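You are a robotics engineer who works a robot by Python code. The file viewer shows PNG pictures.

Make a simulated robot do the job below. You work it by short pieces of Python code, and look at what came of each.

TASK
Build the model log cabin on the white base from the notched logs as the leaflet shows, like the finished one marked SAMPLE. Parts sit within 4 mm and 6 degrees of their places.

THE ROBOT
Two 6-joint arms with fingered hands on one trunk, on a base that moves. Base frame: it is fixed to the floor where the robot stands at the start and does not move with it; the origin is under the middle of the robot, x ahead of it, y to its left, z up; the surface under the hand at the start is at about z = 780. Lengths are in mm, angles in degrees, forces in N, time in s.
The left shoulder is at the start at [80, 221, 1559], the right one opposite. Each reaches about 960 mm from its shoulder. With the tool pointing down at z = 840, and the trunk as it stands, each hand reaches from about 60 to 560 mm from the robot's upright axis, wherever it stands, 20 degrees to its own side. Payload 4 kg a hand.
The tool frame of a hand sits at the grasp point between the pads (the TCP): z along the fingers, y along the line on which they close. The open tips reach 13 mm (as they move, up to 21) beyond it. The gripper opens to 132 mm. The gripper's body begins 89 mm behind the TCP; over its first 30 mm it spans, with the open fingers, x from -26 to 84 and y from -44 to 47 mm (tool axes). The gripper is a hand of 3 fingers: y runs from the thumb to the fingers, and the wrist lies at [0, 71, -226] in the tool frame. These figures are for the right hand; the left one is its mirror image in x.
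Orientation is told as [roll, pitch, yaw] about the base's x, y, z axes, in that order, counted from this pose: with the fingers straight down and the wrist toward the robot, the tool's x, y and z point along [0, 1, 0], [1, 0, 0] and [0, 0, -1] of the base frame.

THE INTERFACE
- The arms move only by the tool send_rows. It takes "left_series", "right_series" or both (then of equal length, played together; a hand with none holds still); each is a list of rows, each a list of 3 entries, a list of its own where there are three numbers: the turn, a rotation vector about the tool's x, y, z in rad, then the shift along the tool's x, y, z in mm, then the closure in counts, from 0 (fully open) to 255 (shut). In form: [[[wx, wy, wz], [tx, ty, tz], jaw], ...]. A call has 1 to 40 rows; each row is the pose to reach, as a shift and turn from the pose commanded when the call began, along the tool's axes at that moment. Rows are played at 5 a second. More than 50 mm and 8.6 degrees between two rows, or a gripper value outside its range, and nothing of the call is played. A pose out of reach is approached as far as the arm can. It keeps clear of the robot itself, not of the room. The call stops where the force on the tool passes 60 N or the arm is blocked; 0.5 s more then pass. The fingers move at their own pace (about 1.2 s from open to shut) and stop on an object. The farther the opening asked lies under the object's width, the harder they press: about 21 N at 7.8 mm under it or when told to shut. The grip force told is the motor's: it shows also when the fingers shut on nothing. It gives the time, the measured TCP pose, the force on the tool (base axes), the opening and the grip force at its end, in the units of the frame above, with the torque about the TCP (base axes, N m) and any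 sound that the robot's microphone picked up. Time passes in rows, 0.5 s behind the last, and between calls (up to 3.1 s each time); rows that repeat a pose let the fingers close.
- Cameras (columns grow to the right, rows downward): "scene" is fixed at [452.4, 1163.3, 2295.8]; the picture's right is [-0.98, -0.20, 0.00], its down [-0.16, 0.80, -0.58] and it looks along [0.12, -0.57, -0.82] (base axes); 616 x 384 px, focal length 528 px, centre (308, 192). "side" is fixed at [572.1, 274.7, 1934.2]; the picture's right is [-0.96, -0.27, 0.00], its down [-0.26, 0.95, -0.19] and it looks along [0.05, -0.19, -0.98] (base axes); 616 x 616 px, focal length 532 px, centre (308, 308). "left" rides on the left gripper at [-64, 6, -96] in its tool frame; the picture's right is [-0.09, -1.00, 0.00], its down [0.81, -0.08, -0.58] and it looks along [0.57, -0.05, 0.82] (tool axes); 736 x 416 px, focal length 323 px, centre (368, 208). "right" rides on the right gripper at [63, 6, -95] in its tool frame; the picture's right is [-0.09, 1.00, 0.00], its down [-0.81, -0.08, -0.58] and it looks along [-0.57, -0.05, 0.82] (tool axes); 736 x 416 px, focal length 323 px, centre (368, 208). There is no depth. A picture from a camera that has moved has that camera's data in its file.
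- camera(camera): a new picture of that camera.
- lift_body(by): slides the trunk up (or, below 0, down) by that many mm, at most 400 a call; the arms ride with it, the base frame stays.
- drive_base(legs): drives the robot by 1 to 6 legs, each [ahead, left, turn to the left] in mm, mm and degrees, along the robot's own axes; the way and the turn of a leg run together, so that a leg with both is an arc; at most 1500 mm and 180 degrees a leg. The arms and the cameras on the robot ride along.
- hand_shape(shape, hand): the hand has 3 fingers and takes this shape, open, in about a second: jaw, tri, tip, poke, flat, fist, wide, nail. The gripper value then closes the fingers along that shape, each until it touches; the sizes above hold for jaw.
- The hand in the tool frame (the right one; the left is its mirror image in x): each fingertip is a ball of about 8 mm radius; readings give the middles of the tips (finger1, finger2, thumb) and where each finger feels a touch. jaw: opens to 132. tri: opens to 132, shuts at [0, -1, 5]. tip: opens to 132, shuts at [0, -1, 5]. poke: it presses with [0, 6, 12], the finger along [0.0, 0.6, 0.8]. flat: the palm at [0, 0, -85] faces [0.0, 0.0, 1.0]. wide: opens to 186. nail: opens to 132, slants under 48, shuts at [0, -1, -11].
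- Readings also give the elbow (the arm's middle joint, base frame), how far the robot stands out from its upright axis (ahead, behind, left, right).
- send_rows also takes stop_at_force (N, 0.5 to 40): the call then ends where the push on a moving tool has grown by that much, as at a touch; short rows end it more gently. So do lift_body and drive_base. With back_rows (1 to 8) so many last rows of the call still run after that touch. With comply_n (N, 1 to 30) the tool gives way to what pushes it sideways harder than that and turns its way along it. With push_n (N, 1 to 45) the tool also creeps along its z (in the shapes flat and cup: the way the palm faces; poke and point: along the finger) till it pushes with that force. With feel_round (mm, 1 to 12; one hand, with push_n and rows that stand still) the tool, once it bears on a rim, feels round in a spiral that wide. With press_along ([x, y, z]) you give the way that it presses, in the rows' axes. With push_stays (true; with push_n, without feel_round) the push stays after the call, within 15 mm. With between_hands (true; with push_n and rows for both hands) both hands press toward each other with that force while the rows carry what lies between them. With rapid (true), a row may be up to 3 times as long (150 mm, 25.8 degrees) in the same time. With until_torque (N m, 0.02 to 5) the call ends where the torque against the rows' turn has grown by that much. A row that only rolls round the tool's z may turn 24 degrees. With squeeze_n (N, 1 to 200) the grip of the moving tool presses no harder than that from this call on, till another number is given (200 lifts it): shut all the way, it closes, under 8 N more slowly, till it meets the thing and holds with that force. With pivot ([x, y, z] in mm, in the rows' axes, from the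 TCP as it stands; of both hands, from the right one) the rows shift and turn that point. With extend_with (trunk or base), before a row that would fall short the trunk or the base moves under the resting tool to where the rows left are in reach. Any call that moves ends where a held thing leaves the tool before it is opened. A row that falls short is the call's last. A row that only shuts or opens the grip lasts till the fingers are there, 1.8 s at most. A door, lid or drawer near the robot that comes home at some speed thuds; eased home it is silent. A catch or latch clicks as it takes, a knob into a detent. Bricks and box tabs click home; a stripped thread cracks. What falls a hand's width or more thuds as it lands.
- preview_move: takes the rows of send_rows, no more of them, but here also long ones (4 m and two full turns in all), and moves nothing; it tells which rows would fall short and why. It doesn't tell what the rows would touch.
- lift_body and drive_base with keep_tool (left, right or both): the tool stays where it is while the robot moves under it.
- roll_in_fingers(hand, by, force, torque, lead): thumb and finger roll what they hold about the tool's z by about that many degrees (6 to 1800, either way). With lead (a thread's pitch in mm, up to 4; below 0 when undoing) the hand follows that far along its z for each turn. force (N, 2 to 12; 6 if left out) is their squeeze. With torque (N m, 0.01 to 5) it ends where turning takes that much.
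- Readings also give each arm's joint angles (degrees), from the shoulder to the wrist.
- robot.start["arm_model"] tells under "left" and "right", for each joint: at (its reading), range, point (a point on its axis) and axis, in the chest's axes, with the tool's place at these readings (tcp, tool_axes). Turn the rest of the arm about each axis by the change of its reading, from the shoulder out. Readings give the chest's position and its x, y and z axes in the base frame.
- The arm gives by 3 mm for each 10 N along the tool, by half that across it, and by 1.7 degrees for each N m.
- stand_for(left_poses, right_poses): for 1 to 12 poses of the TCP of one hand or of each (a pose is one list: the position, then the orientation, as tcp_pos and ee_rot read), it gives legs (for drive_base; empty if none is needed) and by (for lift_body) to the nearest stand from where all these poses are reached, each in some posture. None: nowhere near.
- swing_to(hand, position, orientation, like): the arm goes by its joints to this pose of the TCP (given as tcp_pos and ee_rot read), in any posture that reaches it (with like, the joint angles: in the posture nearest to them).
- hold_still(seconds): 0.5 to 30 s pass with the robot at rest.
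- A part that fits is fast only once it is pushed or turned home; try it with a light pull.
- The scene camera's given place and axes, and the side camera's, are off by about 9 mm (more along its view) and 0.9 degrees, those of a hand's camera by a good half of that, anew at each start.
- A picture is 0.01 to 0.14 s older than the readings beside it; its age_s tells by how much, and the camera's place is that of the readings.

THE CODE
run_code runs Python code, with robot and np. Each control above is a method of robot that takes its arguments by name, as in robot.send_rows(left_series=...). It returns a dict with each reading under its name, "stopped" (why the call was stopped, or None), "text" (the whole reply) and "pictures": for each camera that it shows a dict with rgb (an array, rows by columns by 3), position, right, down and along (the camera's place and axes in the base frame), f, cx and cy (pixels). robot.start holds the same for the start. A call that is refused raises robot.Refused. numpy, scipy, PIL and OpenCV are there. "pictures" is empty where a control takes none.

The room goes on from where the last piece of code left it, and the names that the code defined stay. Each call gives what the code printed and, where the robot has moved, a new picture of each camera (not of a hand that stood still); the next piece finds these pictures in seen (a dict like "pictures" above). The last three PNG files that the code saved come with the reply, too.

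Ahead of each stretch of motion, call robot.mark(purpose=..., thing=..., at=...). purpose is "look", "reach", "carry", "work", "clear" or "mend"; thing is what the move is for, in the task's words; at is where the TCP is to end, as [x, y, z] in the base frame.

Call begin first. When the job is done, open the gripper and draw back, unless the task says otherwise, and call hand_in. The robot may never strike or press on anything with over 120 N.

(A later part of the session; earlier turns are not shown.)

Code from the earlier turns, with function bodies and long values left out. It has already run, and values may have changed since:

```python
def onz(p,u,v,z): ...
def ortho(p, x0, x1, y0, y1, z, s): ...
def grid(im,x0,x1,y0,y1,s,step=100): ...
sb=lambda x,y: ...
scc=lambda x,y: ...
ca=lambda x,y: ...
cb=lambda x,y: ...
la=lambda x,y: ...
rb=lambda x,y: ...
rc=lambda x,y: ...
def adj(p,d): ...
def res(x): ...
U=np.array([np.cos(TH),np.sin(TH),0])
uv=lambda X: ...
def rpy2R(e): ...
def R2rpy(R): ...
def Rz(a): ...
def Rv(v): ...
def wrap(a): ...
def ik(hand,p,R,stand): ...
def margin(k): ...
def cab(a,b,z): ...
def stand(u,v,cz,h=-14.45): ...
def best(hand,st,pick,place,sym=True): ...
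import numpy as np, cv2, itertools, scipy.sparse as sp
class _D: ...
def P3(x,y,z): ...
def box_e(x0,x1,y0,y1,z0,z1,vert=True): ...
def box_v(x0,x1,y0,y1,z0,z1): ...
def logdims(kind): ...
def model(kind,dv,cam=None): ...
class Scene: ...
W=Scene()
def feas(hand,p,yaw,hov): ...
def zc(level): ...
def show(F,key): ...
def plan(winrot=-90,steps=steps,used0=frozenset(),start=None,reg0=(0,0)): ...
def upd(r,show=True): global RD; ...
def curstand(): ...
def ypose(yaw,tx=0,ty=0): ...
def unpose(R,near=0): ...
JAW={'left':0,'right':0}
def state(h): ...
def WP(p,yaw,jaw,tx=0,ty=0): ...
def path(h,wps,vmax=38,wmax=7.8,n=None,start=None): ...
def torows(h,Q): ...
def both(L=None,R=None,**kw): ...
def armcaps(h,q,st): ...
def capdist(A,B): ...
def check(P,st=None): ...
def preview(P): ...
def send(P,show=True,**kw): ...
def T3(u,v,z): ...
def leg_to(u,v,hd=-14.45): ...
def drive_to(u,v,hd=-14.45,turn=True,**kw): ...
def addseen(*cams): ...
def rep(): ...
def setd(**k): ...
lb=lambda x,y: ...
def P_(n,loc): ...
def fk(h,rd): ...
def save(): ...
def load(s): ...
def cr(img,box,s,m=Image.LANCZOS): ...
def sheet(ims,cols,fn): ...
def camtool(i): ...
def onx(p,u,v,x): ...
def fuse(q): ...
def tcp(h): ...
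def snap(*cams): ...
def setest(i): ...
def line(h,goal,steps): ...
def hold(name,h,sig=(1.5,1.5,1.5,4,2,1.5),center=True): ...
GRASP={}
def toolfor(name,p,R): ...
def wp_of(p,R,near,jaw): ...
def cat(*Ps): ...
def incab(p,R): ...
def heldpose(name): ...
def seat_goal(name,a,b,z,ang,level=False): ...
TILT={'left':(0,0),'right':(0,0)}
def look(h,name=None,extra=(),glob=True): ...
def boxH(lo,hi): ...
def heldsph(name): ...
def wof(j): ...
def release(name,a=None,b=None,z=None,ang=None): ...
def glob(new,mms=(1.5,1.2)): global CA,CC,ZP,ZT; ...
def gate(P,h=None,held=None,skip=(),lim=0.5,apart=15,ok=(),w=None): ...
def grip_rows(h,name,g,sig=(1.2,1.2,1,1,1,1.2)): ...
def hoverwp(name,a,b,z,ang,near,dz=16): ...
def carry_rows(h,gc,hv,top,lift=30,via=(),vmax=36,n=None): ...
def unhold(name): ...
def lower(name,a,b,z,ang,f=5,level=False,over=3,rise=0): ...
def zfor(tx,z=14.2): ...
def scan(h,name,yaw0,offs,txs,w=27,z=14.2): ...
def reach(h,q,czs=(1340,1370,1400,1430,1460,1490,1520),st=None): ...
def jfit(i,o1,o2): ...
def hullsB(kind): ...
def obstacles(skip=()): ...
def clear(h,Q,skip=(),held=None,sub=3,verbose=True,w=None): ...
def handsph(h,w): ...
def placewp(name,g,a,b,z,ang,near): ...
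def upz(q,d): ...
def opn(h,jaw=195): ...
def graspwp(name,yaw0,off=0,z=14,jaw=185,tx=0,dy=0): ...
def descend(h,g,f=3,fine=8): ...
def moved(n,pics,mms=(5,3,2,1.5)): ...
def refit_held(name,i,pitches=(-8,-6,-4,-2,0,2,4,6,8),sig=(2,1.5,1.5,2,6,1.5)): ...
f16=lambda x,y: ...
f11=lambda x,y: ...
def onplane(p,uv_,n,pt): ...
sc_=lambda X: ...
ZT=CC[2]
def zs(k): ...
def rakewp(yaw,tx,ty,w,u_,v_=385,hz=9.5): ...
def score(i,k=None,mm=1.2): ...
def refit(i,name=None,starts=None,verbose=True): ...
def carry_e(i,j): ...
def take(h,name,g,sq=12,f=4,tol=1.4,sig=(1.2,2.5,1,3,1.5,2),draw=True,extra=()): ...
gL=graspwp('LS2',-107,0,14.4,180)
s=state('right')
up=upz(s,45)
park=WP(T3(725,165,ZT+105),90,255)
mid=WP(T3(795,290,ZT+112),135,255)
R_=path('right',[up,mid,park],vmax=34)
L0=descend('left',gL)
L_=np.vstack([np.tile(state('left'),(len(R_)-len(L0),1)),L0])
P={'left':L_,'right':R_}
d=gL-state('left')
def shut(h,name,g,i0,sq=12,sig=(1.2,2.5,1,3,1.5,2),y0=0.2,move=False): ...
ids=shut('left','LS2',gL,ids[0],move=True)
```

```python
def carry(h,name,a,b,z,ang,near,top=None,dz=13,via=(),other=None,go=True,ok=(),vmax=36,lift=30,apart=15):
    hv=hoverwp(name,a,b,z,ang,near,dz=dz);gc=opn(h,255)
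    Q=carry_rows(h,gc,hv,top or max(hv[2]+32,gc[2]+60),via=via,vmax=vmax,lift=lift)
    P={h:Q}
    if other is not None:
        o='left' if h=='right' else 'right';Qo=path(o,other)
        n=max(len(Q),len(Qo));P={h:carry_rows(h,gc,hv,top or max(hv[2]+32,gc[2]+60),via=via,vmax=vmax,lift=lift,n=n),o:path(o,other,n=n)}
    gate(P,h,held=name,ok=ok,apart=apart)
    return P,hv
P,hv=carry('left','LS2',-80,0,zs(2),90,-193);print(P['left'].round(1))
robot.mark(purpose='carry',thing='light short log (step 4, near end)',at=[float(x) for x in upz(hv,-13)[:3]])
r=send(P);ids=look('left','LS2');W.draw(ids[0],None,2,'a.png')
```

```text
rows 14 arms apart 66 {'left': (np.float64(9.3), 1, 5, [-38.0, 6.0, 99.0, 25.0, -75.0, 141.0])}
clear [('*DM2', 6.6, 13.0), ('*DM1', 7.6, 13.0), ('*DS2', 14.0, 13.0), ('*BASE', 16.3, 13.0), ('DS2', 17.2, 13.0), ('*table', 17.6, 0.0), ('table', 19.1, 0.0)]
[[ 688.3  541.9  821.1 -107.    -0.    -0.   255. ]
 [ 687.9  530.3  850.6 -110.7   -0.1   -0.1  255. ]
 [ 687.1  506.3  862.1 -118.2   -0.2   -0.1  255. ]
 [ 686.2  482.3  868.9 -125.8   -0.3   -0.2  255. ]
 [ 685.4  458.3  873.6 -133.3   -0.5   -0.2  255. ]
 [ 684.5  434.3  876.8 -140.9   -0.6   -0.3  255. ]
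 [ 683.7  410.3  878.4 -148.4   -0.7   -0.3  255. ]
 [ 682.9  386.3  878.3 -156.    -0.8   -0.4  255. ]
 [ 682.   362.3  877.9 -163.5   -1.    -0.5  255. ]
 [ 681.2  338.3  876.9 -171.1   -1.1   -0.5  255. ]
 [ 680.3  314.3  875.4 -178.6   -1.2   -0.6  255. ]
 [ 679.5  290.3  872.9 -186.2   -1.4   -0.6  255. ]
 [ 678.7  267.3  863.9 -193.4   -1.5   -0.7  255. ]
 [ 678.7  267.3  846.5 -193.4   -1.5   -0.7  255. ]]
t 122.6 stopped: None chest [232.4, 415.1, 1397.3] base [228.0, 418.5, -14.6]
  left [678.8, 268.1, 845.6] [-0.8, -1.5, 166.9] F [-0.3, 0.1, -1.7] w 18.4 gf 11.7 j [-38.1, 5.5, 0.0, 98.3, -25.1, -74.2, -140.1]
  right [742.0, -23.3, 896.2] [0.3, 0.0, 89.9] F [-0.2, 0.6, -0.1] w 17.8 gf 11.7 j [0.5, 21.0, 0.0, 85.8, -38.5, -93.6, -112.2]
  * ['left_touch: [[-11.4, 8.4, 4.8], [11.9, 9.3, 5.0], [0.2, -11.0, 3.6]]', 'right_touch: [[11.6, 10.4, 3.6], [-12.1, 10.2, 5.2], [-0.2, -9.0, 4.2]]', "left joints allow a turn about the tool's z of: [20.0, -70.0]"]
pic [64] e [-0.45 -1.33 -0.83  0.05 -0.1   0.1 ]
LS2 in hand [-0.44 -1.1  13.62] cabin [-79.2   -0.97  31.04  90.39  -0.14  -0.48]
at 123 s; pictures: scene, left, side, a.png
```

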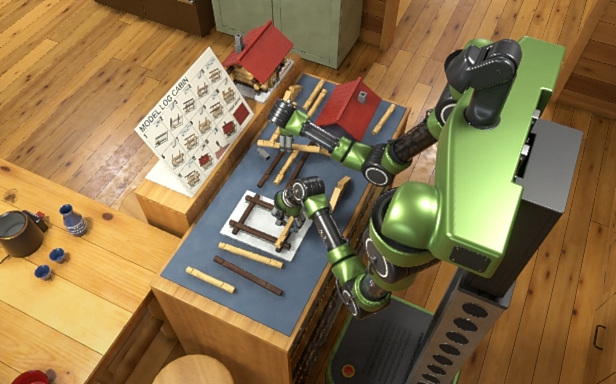

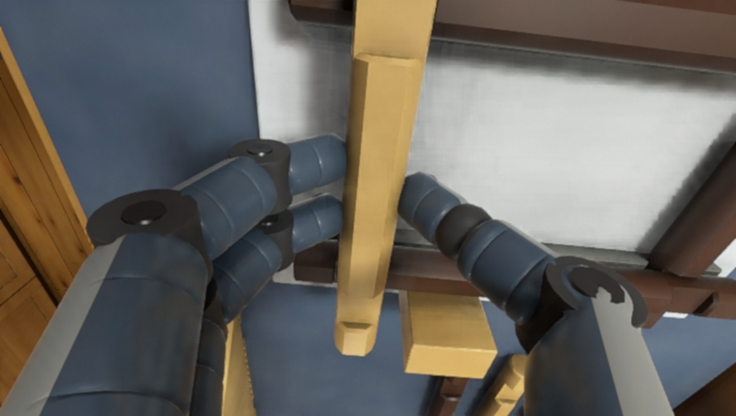

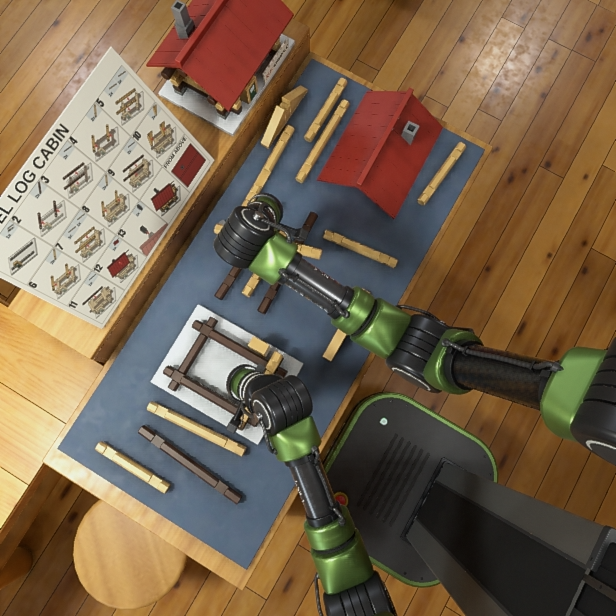

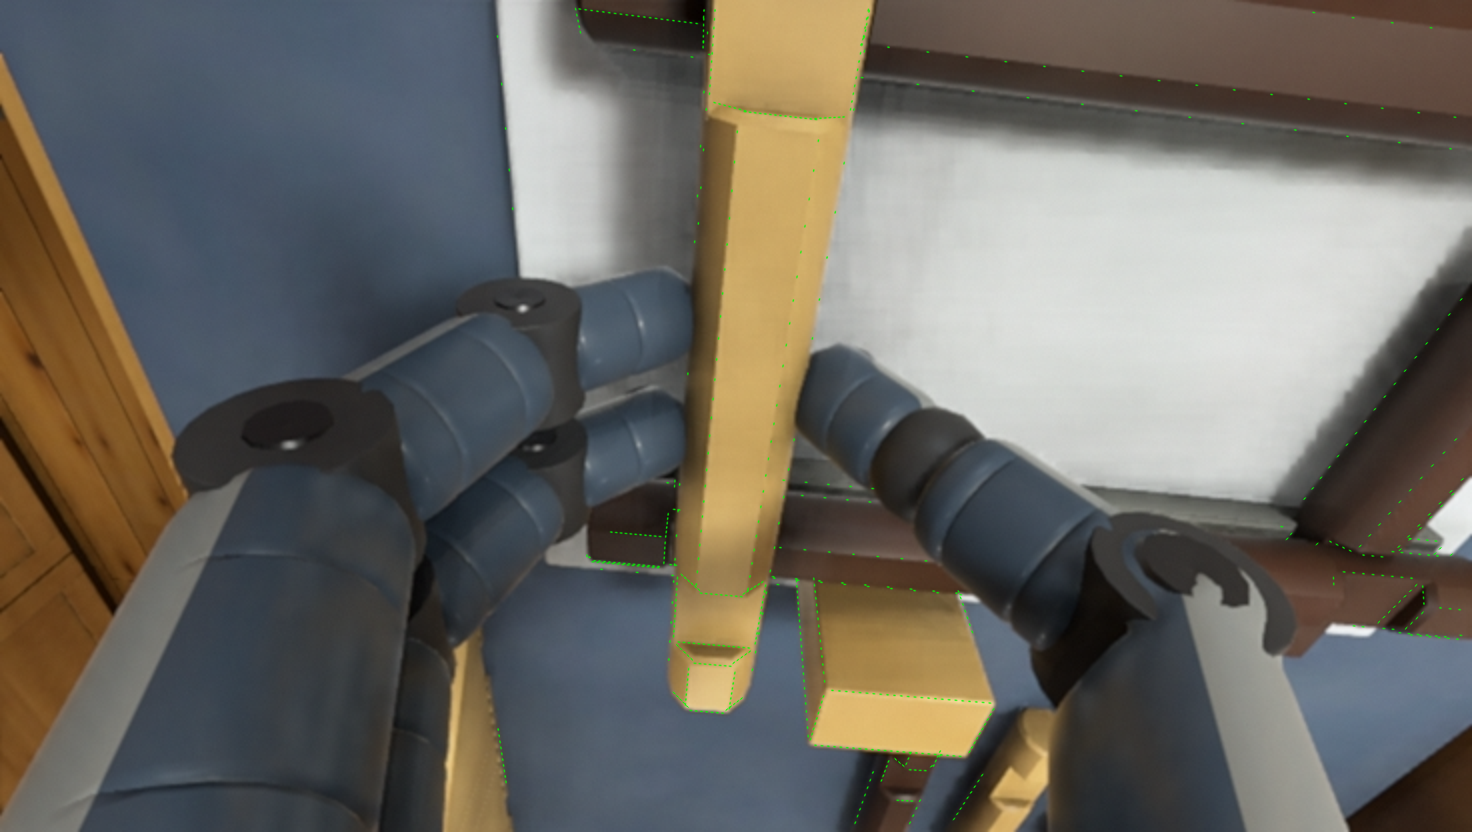

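```python
def seat(name,a,b,z,ang,k=0.65,**kw):
    c=incab(*heldpose(name));h=W.inst[W.world[name]]['hand']
    g=lower(name,c[0]+k*(a-c[0]),c[1]+k*(b-c[1]),z,ang,**kw);ids=look(h,name);W.draw(ids[0],None,2,'a.png');return ids
ids=seat('LS2',-80,0,zs(2),90)
```

```text
shift [-0.5   0.94 -9.75 -0.39  1.39  0.95]
t 124.7 stopped: None chest [231.9, 415.2, 1397.3] base [228.0, 418.5, -14.6]
  left [678.2, 267.5, 834.2] [0.0, 0.0, 166.5] F [-0.1, 0.5, 2.7] w 18.5 gf 12.1 j [-38.2, 4.1, 0.0, 98.0, -25.5, -70.8, -139.0]
  right [742.3, -22.6, 896.3] [0.3, 0.0, 89.9] F [0.7, 0.5, 0.3] w 17.8 gf 12.2 j [0.5, 21.0, 0.0, 85.8, -38.5, -93.6, -112.2]
  * ['left_touch: [[-12.1, 9.1, 4.4], [11.7, 8.8, 5.1], [0.0, -10.8, 3.2]]', 'right_touch: [[11.0, 10.9, 3.5], [-11.7, 11.7, 4.4], [0.5, -9.5, 4.7]]', "left joints allow a turn about the tool's z of: [20.0, -80.0]"]
height over seat 0.2 torque [0.02, 0.07, -0.01]
pic [65] e [-0.71  0.22 -0.52  0.03 -0.09  0.08]
LS2 in hand [-0.46 -0.94 13.32] cabin [-79.57  -0.39  21.32  89.82   0.81  -1.19]
at 125 s; pictures: scene, left, side, a.png
```

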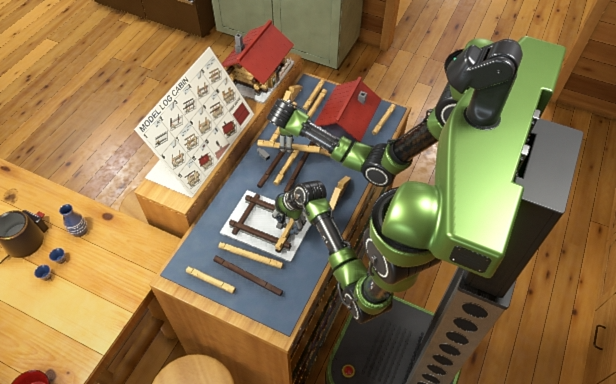

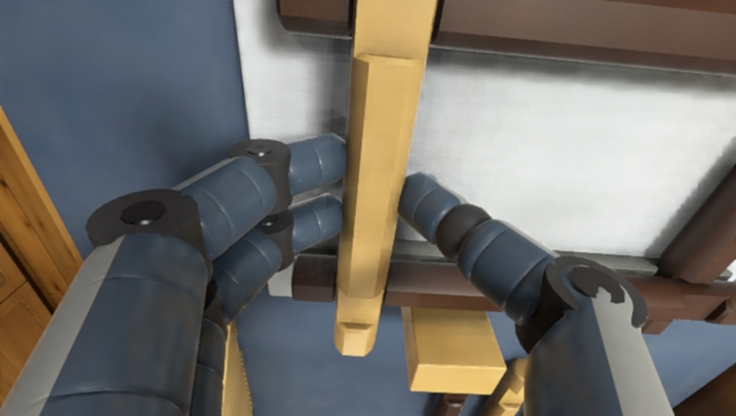

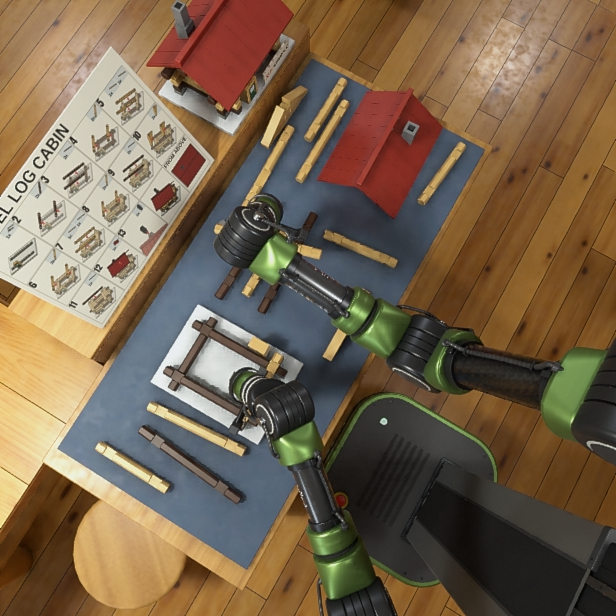

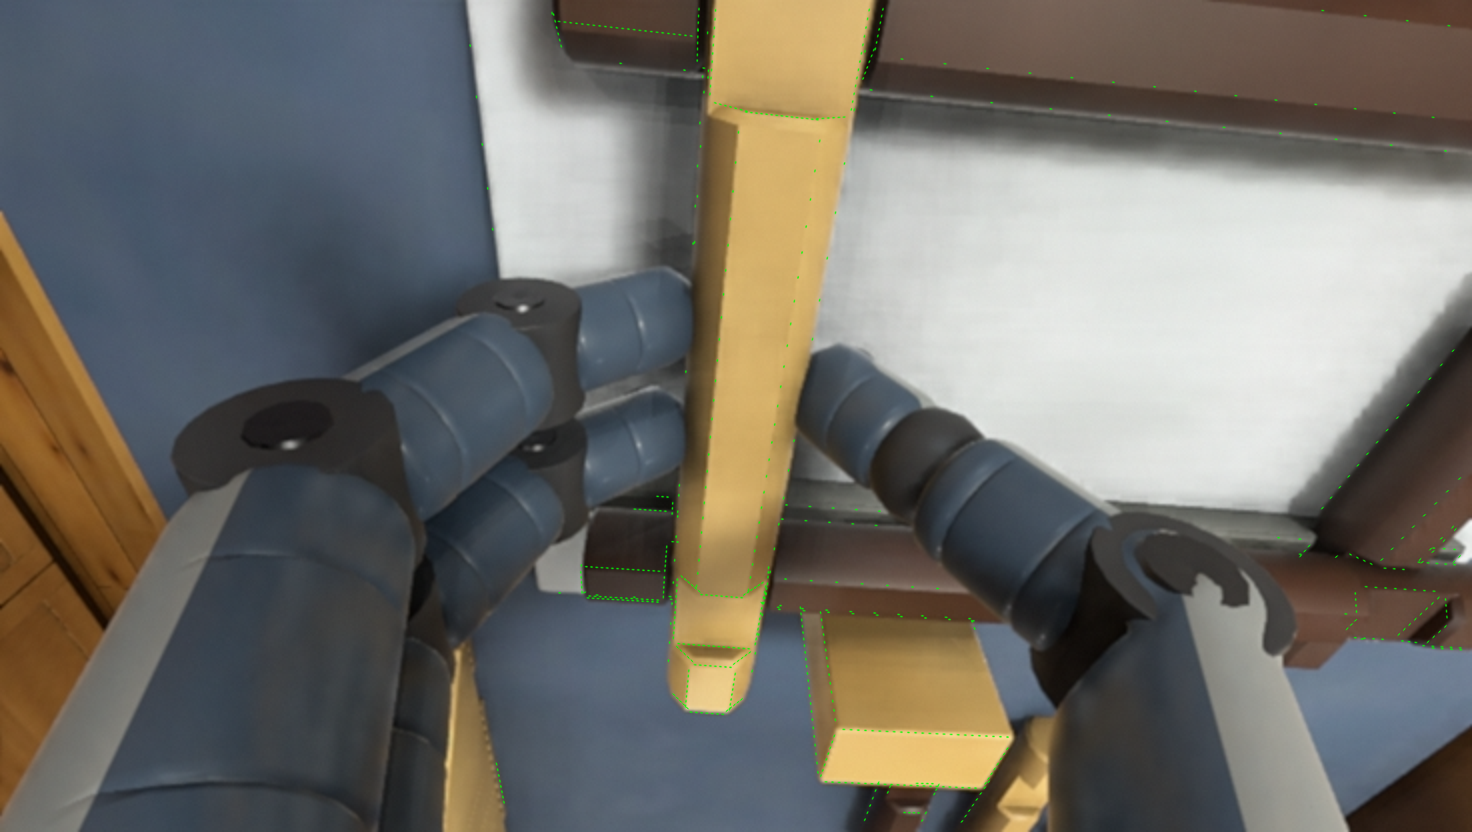

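```python
def leave(h,name,z,wps,jaw=190,rise=32,vmax=38,n=None):
    """open, rise, and go through wps; registers the part as placed"""
    if name:release(name,z=z)
    o=opn(h,jaw);up=upz(o,rise);Q=path(h,[up]+list(wps),start=o,vmax=vmax,n=n)
    return np.vstack([o[None],Q])
def via(a,b,z,t=0.5):
    m=a+(b-a)*t;m[2]=z;return m
g1=graspwp('LS1',-104,0,14.3,180);hv=upz(g1,27);s=opn('left',185)
Q=leave('left','LS2',zs(2),[via(s,hv,ZT+85),upz(hv,14),hv],jaw=188)
P={'left':Q};gate(P,ok=('LS2',));print(len(Q))
robot.mark(purpose='reach',thing='light short log (step 4, far end)',at=[float(x) for x in g1[:3]])
r=send(P);ids=look('left');moved('LS1',ids,mms=(2.5,1.5,1.2));W.draw(ids[0],None,2,'a.png')
g1=graspwp('LS1',-104,0,14.3,180);print((g1-state('left')).round(1))
```

```text
rows 15 arms apart 69 {'left': (np.float64(15.9), 13, 7, [-6.0, 26.0, 67.0, 40.0, -97.0, 87.0])}
clear [('LS2', 6.2, 0.0), ('DS2', 13.8, 0.0), ('LS1', 20.3, 14.0), ('BASE', 21.0, 0.0), ('DM1', 25.3, 0.0), ('DM2', 26.9, 0.0), ('table', 28.4, 14.0)]
15
t 129.1 stopped: None chest [234.2, 415.7, 1397.6] base [228.0, 418.5, -14.6]
  left [886.1, 485.4, 828.2] [-0.4, -0.1, -104.6] F [-0.5, -0.7, -0.2] w 39.4 gf 0.0 j [-6.2, 25.4, 0.0, 67.6, -39.8, -96.5, -87.2]
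  right [742.4, -22.4, 896.4] [0.3, 0.0, 89.9] F [-0.8, 0.4, 0.2] w 17.8 gf 11.6 j [0.5, 20.9, 0.0, 86.0, -38.5, -93.7, -112.3]
  * ['right_touch: [[11.3, 11.1, 5.4], [-11.7, 10.8, 5.5], [0.0, -9.4, 4.2]]', "left joints allow a turn about the tool's z of: [80.0, -40.0]"]
pic [66] e [ 0.13 -0.11 -0.44  0.01 -0.   -0.01]
LS1 moved [-0.7 -0.4  0. ] -0.0
[ -2.   -1.8 -23.8   0.1   0.1   0.4   0. ]
at 129 s; pictures: scene, left, side, a.png
```

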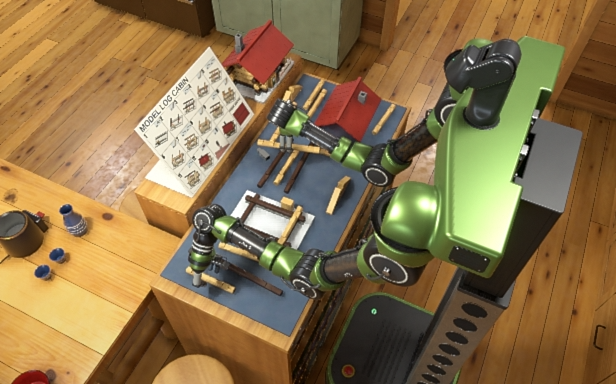

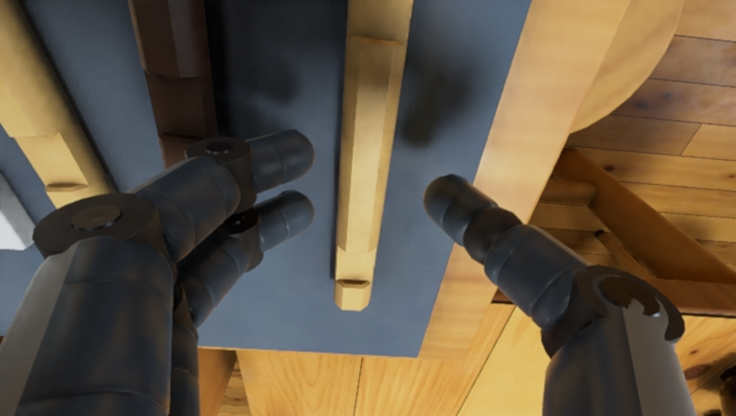

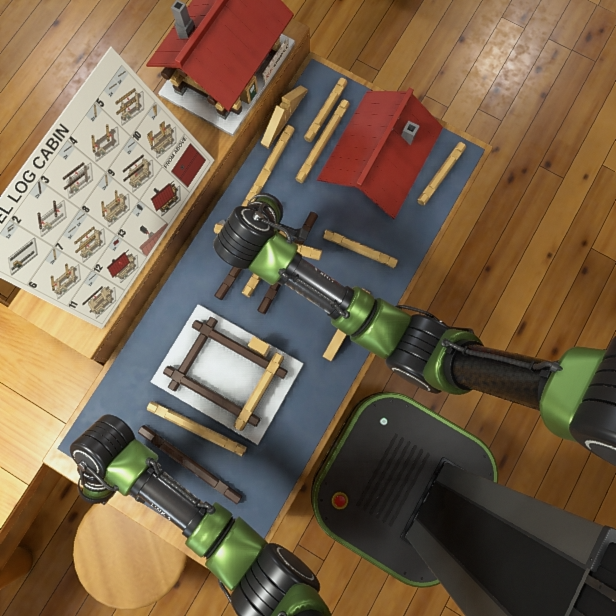

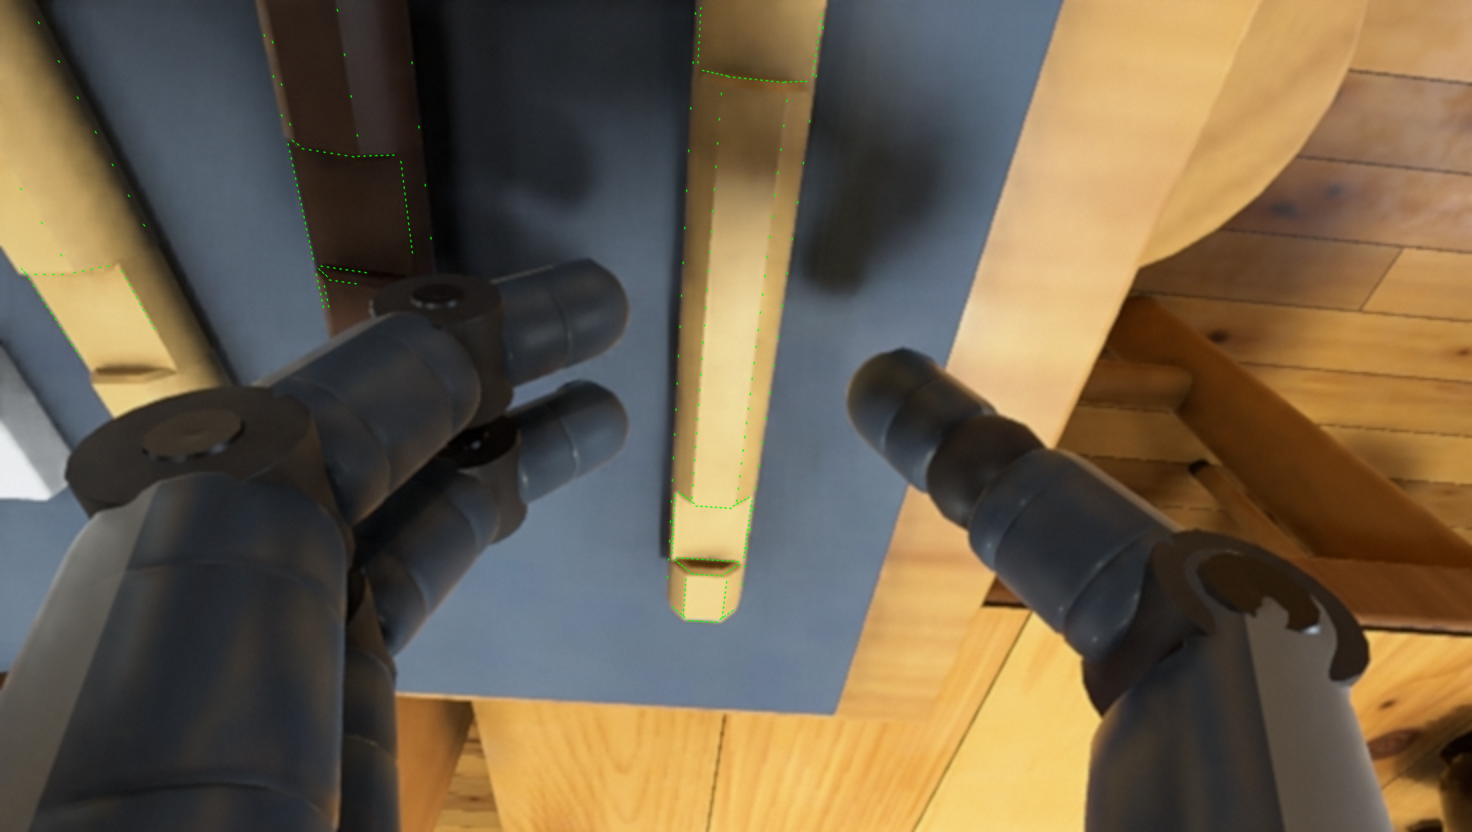

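```python
def take(h,name,g,sq=12,f=4,tol=1.2,sig=(1.2,2.5,1,3,1.5,2),draw=True,k=0.7,y0=0.2):
    s=state(h);g2=g.copy();g2[:2]=s[:2]+k*(g[:2]-s[:2])
    Q=descend(h,g2);clear(h,Q);print('shift',(g2-s)[:6].round(1))
    r=send({h:Q},stop_at_force=f);ids=look(h);d=g-state(h);print('left to go',d[:6].round(1))
    if abs(d[2])<tol and np.hypot(d[0],d[1])<2.5: ids=shut(h,name,g,ids[0],sq,sig,y0)
    elif not r['stopped'] and abs(d[2])<3.2 and np.hypot(d[0],d[1])<3.5: ids=shut(h,name,g,ids[0],sq,sig,y0,move=True)
    if draw:W.draw(ids[0],None,2,'a.png')
    return ids
ids=take('left','LS1',g1)
```

```text
clear [('table', 1.4, 8.0), ('LS1', 8.3, 6.7), ('DL1', 12.9, 8.0)]
shift [ -1.4  -1.2 -23.8   0.1   0.1   0.4]
t 131.2 stopped: None chest [234.5, 415.8, 1397.6] base [228.0, 418.5, -14.6]
  left [884.9, 483.0, 803.2] [0.1, -0.3, -104.6] F [-0.9, 0.4, -0.1] w 39.4 gf 0.0 j [-6.4, 25.4, 0.0, 63.7, -39.5, -93.1, -84.1]
  right [742.7, -22.4, 896.3] [0.3, 0.0, 89.9] F [0.1, -0.1, -0.2] w 17.8 gf 11.7 j [0.5, 20.9, 0.0, 86.0, -38.5, -93.7, -112.3]
  * ['right_touch: [[10.5, 10.5, 5.7], [-12.0, 10.7, 5.1], [-0.1, -8.6, 3.3]]', "left joints allow a turn about the tool's z of: [80.0, -70.0]"]
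pic [67] e [ 0.77 -1.23 -0.29 -0.01  0.01  0.  ]
left to go [-1.1  1.2  0.9  0.1  0.3 -0.2]
t 132.9 stopped: None chest [234.5, 415.8, 1397.5] base [228.0, 418.5, -14.6]
  left [885.0, 483.0, 803.2] [0.2, -0.3, -104.6] F [0.4, -0.6, 0.3] w 17.3 gf 12.2 j [-6.4, 25.4, 0.0, 63.7, -39.5, -93.1, -84.1]
  right [742.8, -22.4, 896.2] [0.3, 0.0, 89.9] F [0.1, -0.2, -1.1] w 17.8 gf 12.1 j [0.5, 20.9, 0.0, 86.0, -38.5, -93.7, -112.3]
  * ['left_mean force: [0.04, 0.18, 0.22]', 'left_touch: [[-11.4, 10.3, 5.1], [11.6, 9.6, 5.1], [0.8, -10.2, 3.7]]', 'right_mean force: [-0.05, -0.01, -0.17]', 'right_touch: [[10.4, 10.9, 5.7], [-11.8, 11.0, 4.9], [0.2, -9.5, 4.0]]', "left joints allow a turn about the tool's z of: [80.0, -70.0]"]
LS1 in hand [-1.56  0.01  3.21] cabin [ 68.48 256.27  -9.19 178.89   0.13  -2.1 ] score 71
at 133 s; pictures: scene, left, side, a.png
```

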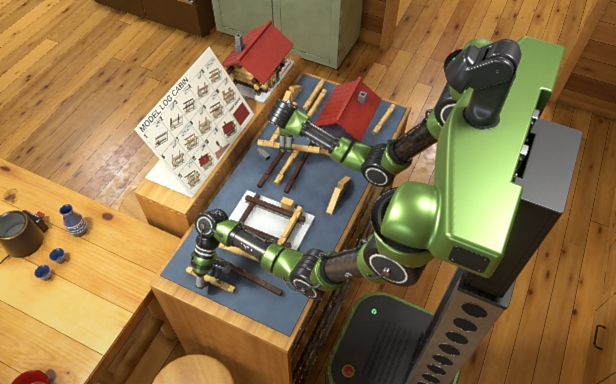

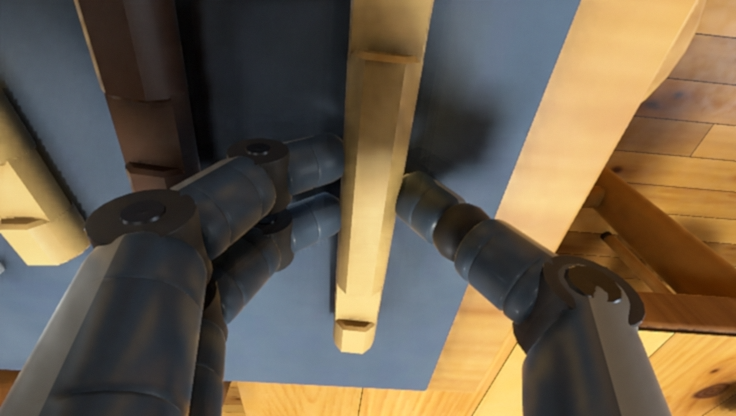

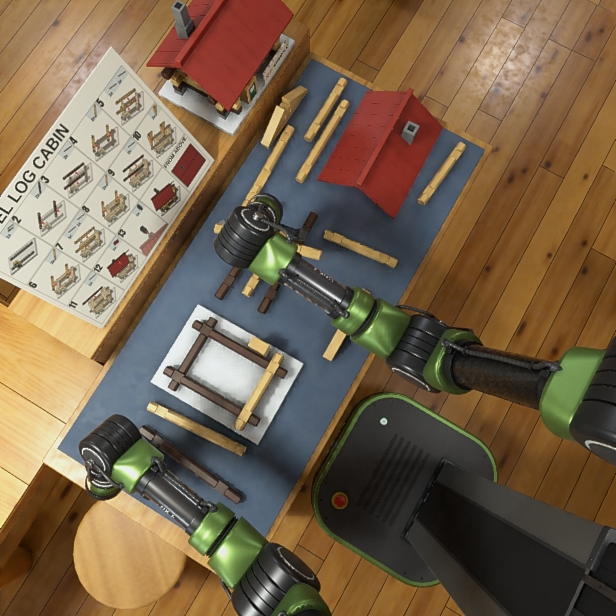

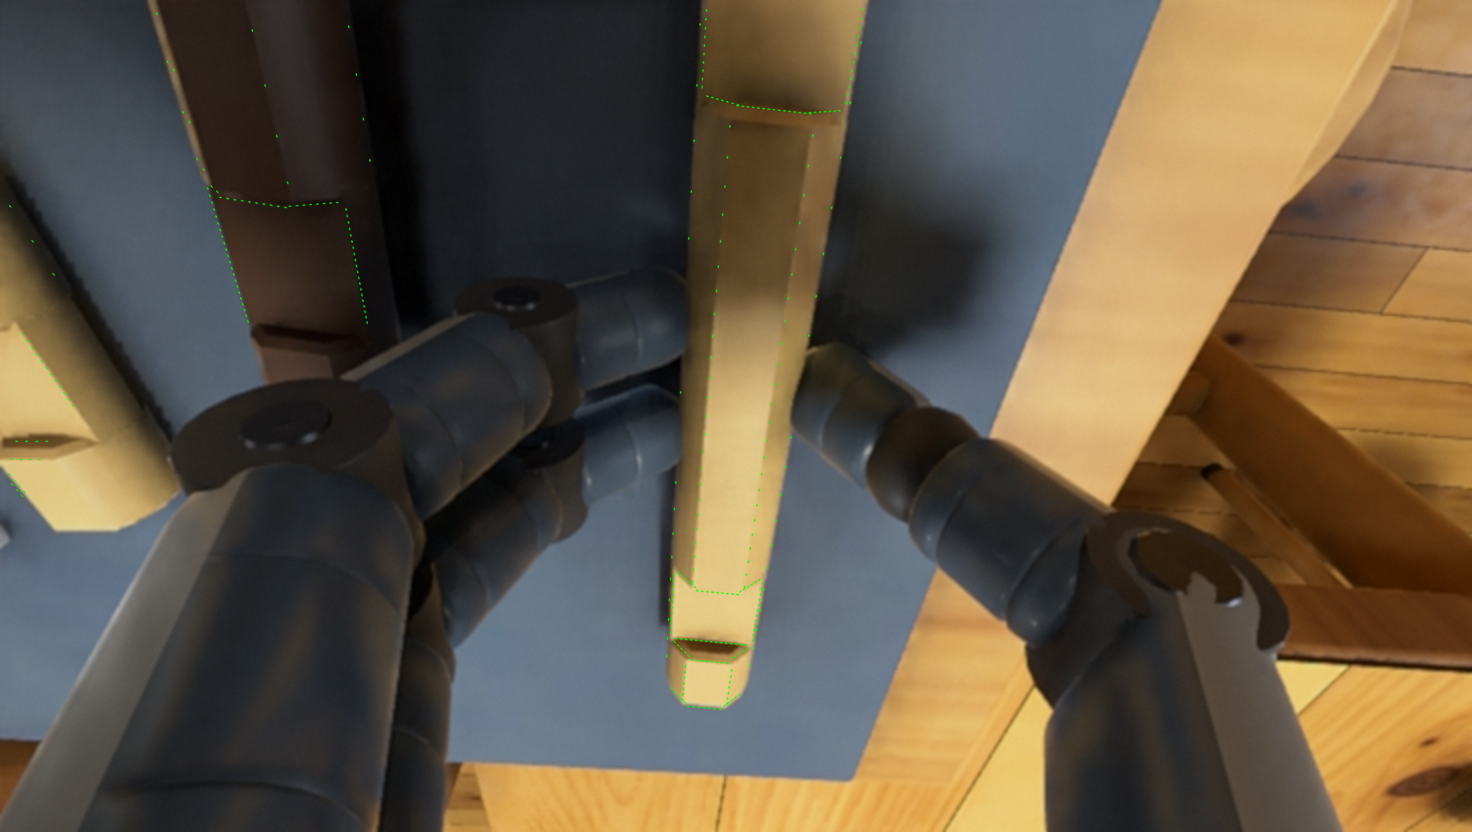

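```python
P,hv=carry('left','LS1',80,0,zs(2),90,-193)
robot.mark(purpose='carry',thing='light short log (step 4, far end)',at=[float(x) for x in upz(hv,-13)[:3]])
r=send(P);ids=look('left','LS1');W.draw(ids[0],None,2,'a.png')
```

```text
rows 14 arms apart 75 {'left': (np.float64(17.0), 1, 6, [-27.0, 27.0, 68.0, 19.0, -63.0, 148.0])}
clear [('*DM2', 7.3, 13.0), ('*DM1', 7.8, 13.0), ('*DS1', 13.5, 13.0), ('DS1', 15.9, 13.0), ('*table', 18.0, 0.0), ('table', 18.4, 0.0), ('*BASE', 24.9, 13.0)]
t 134.0 stopped: stopped in row 4 (left hand): the held thing left the tool; the commanded pose is now the measured one chest [232.9, 415.0, 1397.8] base [227.9, 418.5, -14.6]
  left [883.6, 474.1, 842.4] [0.2, -0.5, -107.9] F [0.4, -0.4, -0.8] w 1.7 gf 0.1 j [-7.4, 24.5, 0.0, 71.5, -39.9, -97.0, -90.4]
  right [743.2, -23.7, 897.2] [0.4, 0.0, 89.9] F [0.2, 0.2, -1.5] w 17.8 gf 11.8 j [0.5, 20.9, 0.0, 85.9, -38.5, -93.6, -112.3]
  * ['right_touch: [[11.0, 11.4, 5.4], [-12.1, 11.1, 3.8], [-0.5, -9.0, 4.6]]', "left joints allow a turn about the tool's z of: [80.0, -30.0]", 'stopped in row 4 (left hand): the held thing left the tool; the commanded pose is now the measured one']
pic [69] e [-0.94 -0.67  0.36 -0.02 -0.01 -0.05]
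LS1 in hand [-0.73  0.5  12.89] cabin [ 69.14 246.87  30.47 174.81   0.98   0.79]
at 134 s; pictures: scene, left, side, a.png
```

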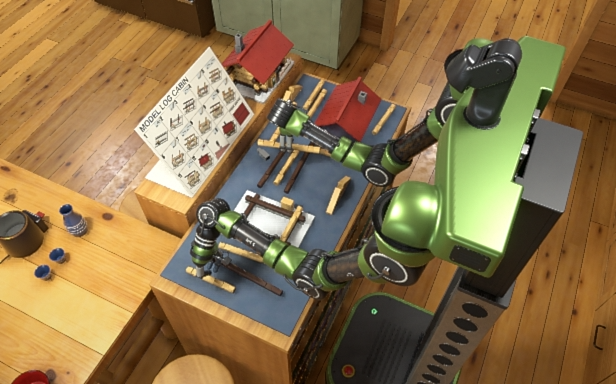

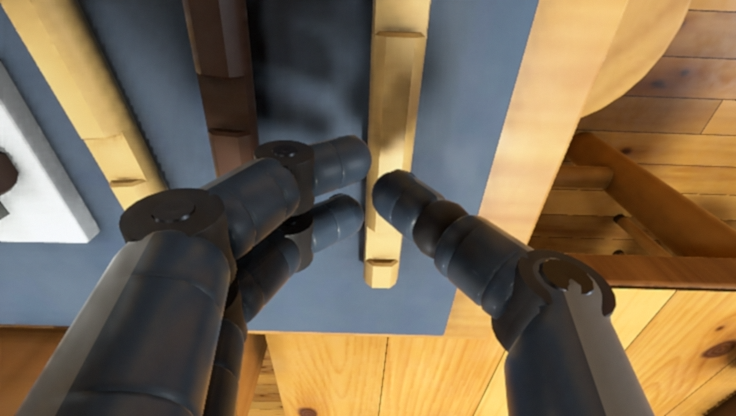

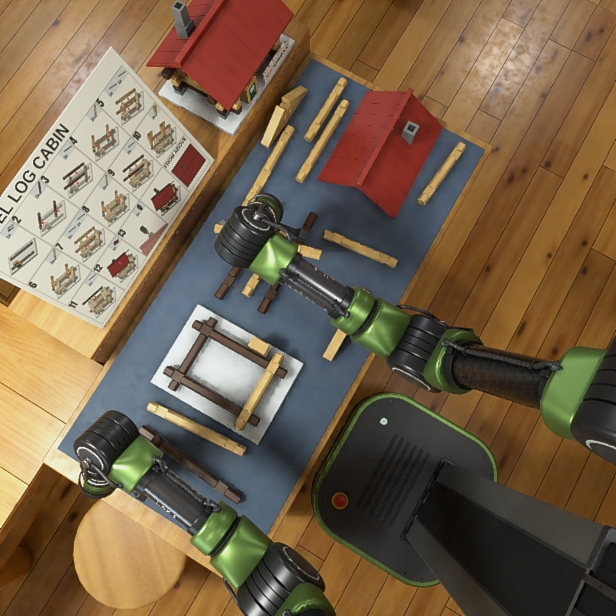

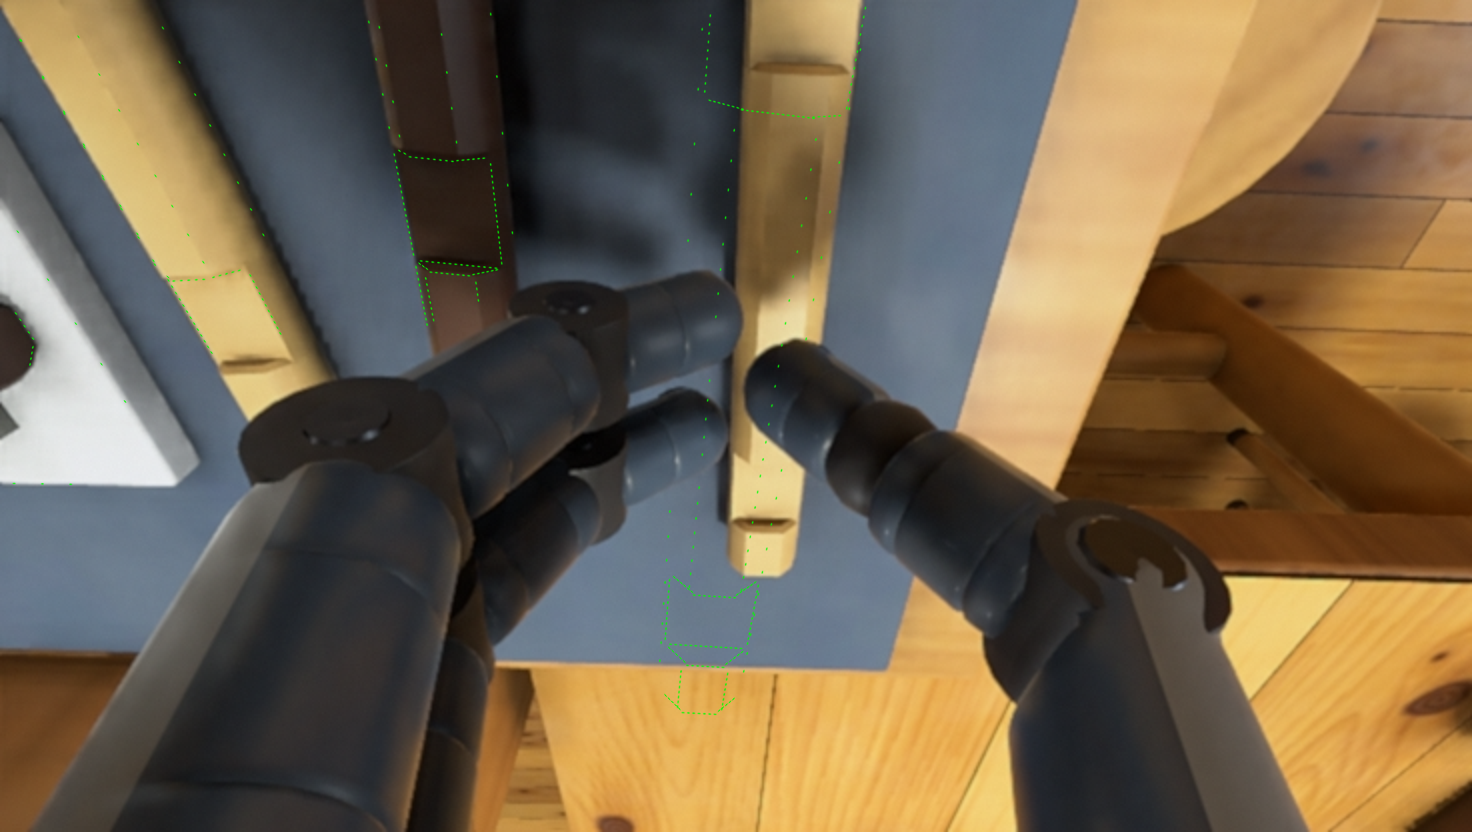

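```python
ph,Rh=W.pose(W.world['LS1'],W.pics[68]);print('when gripped',uv(ph),np.degrees(np.arctan2(Rh[1,0],Rh[0,0])))
unhold('LS1');W.pics[69]['world']['LS1']=W.world['LS1'];print('before',uv(W.get('LS1')[0]),W.get('LS1')[1])
moved('LS1',[69]);setest(69);print(uv(W.get('LS1')[0]),W.get('LS1')[1]);W.draw(69,None,2,'a.png')
print(W.dims)
a=W.pics[63]['rgb'];b=W.pics[68]['rgb'];c=W.pics[67]['rgb']
box=(280,100,480,280)
sheet([cr(x,box,4) for x in (W.pics[62]['rgb'],a,c,b)],2,'b.png')
```

```text
when gripped [735.7 687.1 789.7] 164.73498311192924
before [735.5 688.3 789.1] 165.5396079634453
LS1 moved [ 0.6 -0.   0. ] 0.2
[736.1 688.3 789.1] 165.71833140945222
<bound method Scene.dims of <Scene object at 0x7fa192f08d70>>
at 134 s; pictures: a.png, b.png
```

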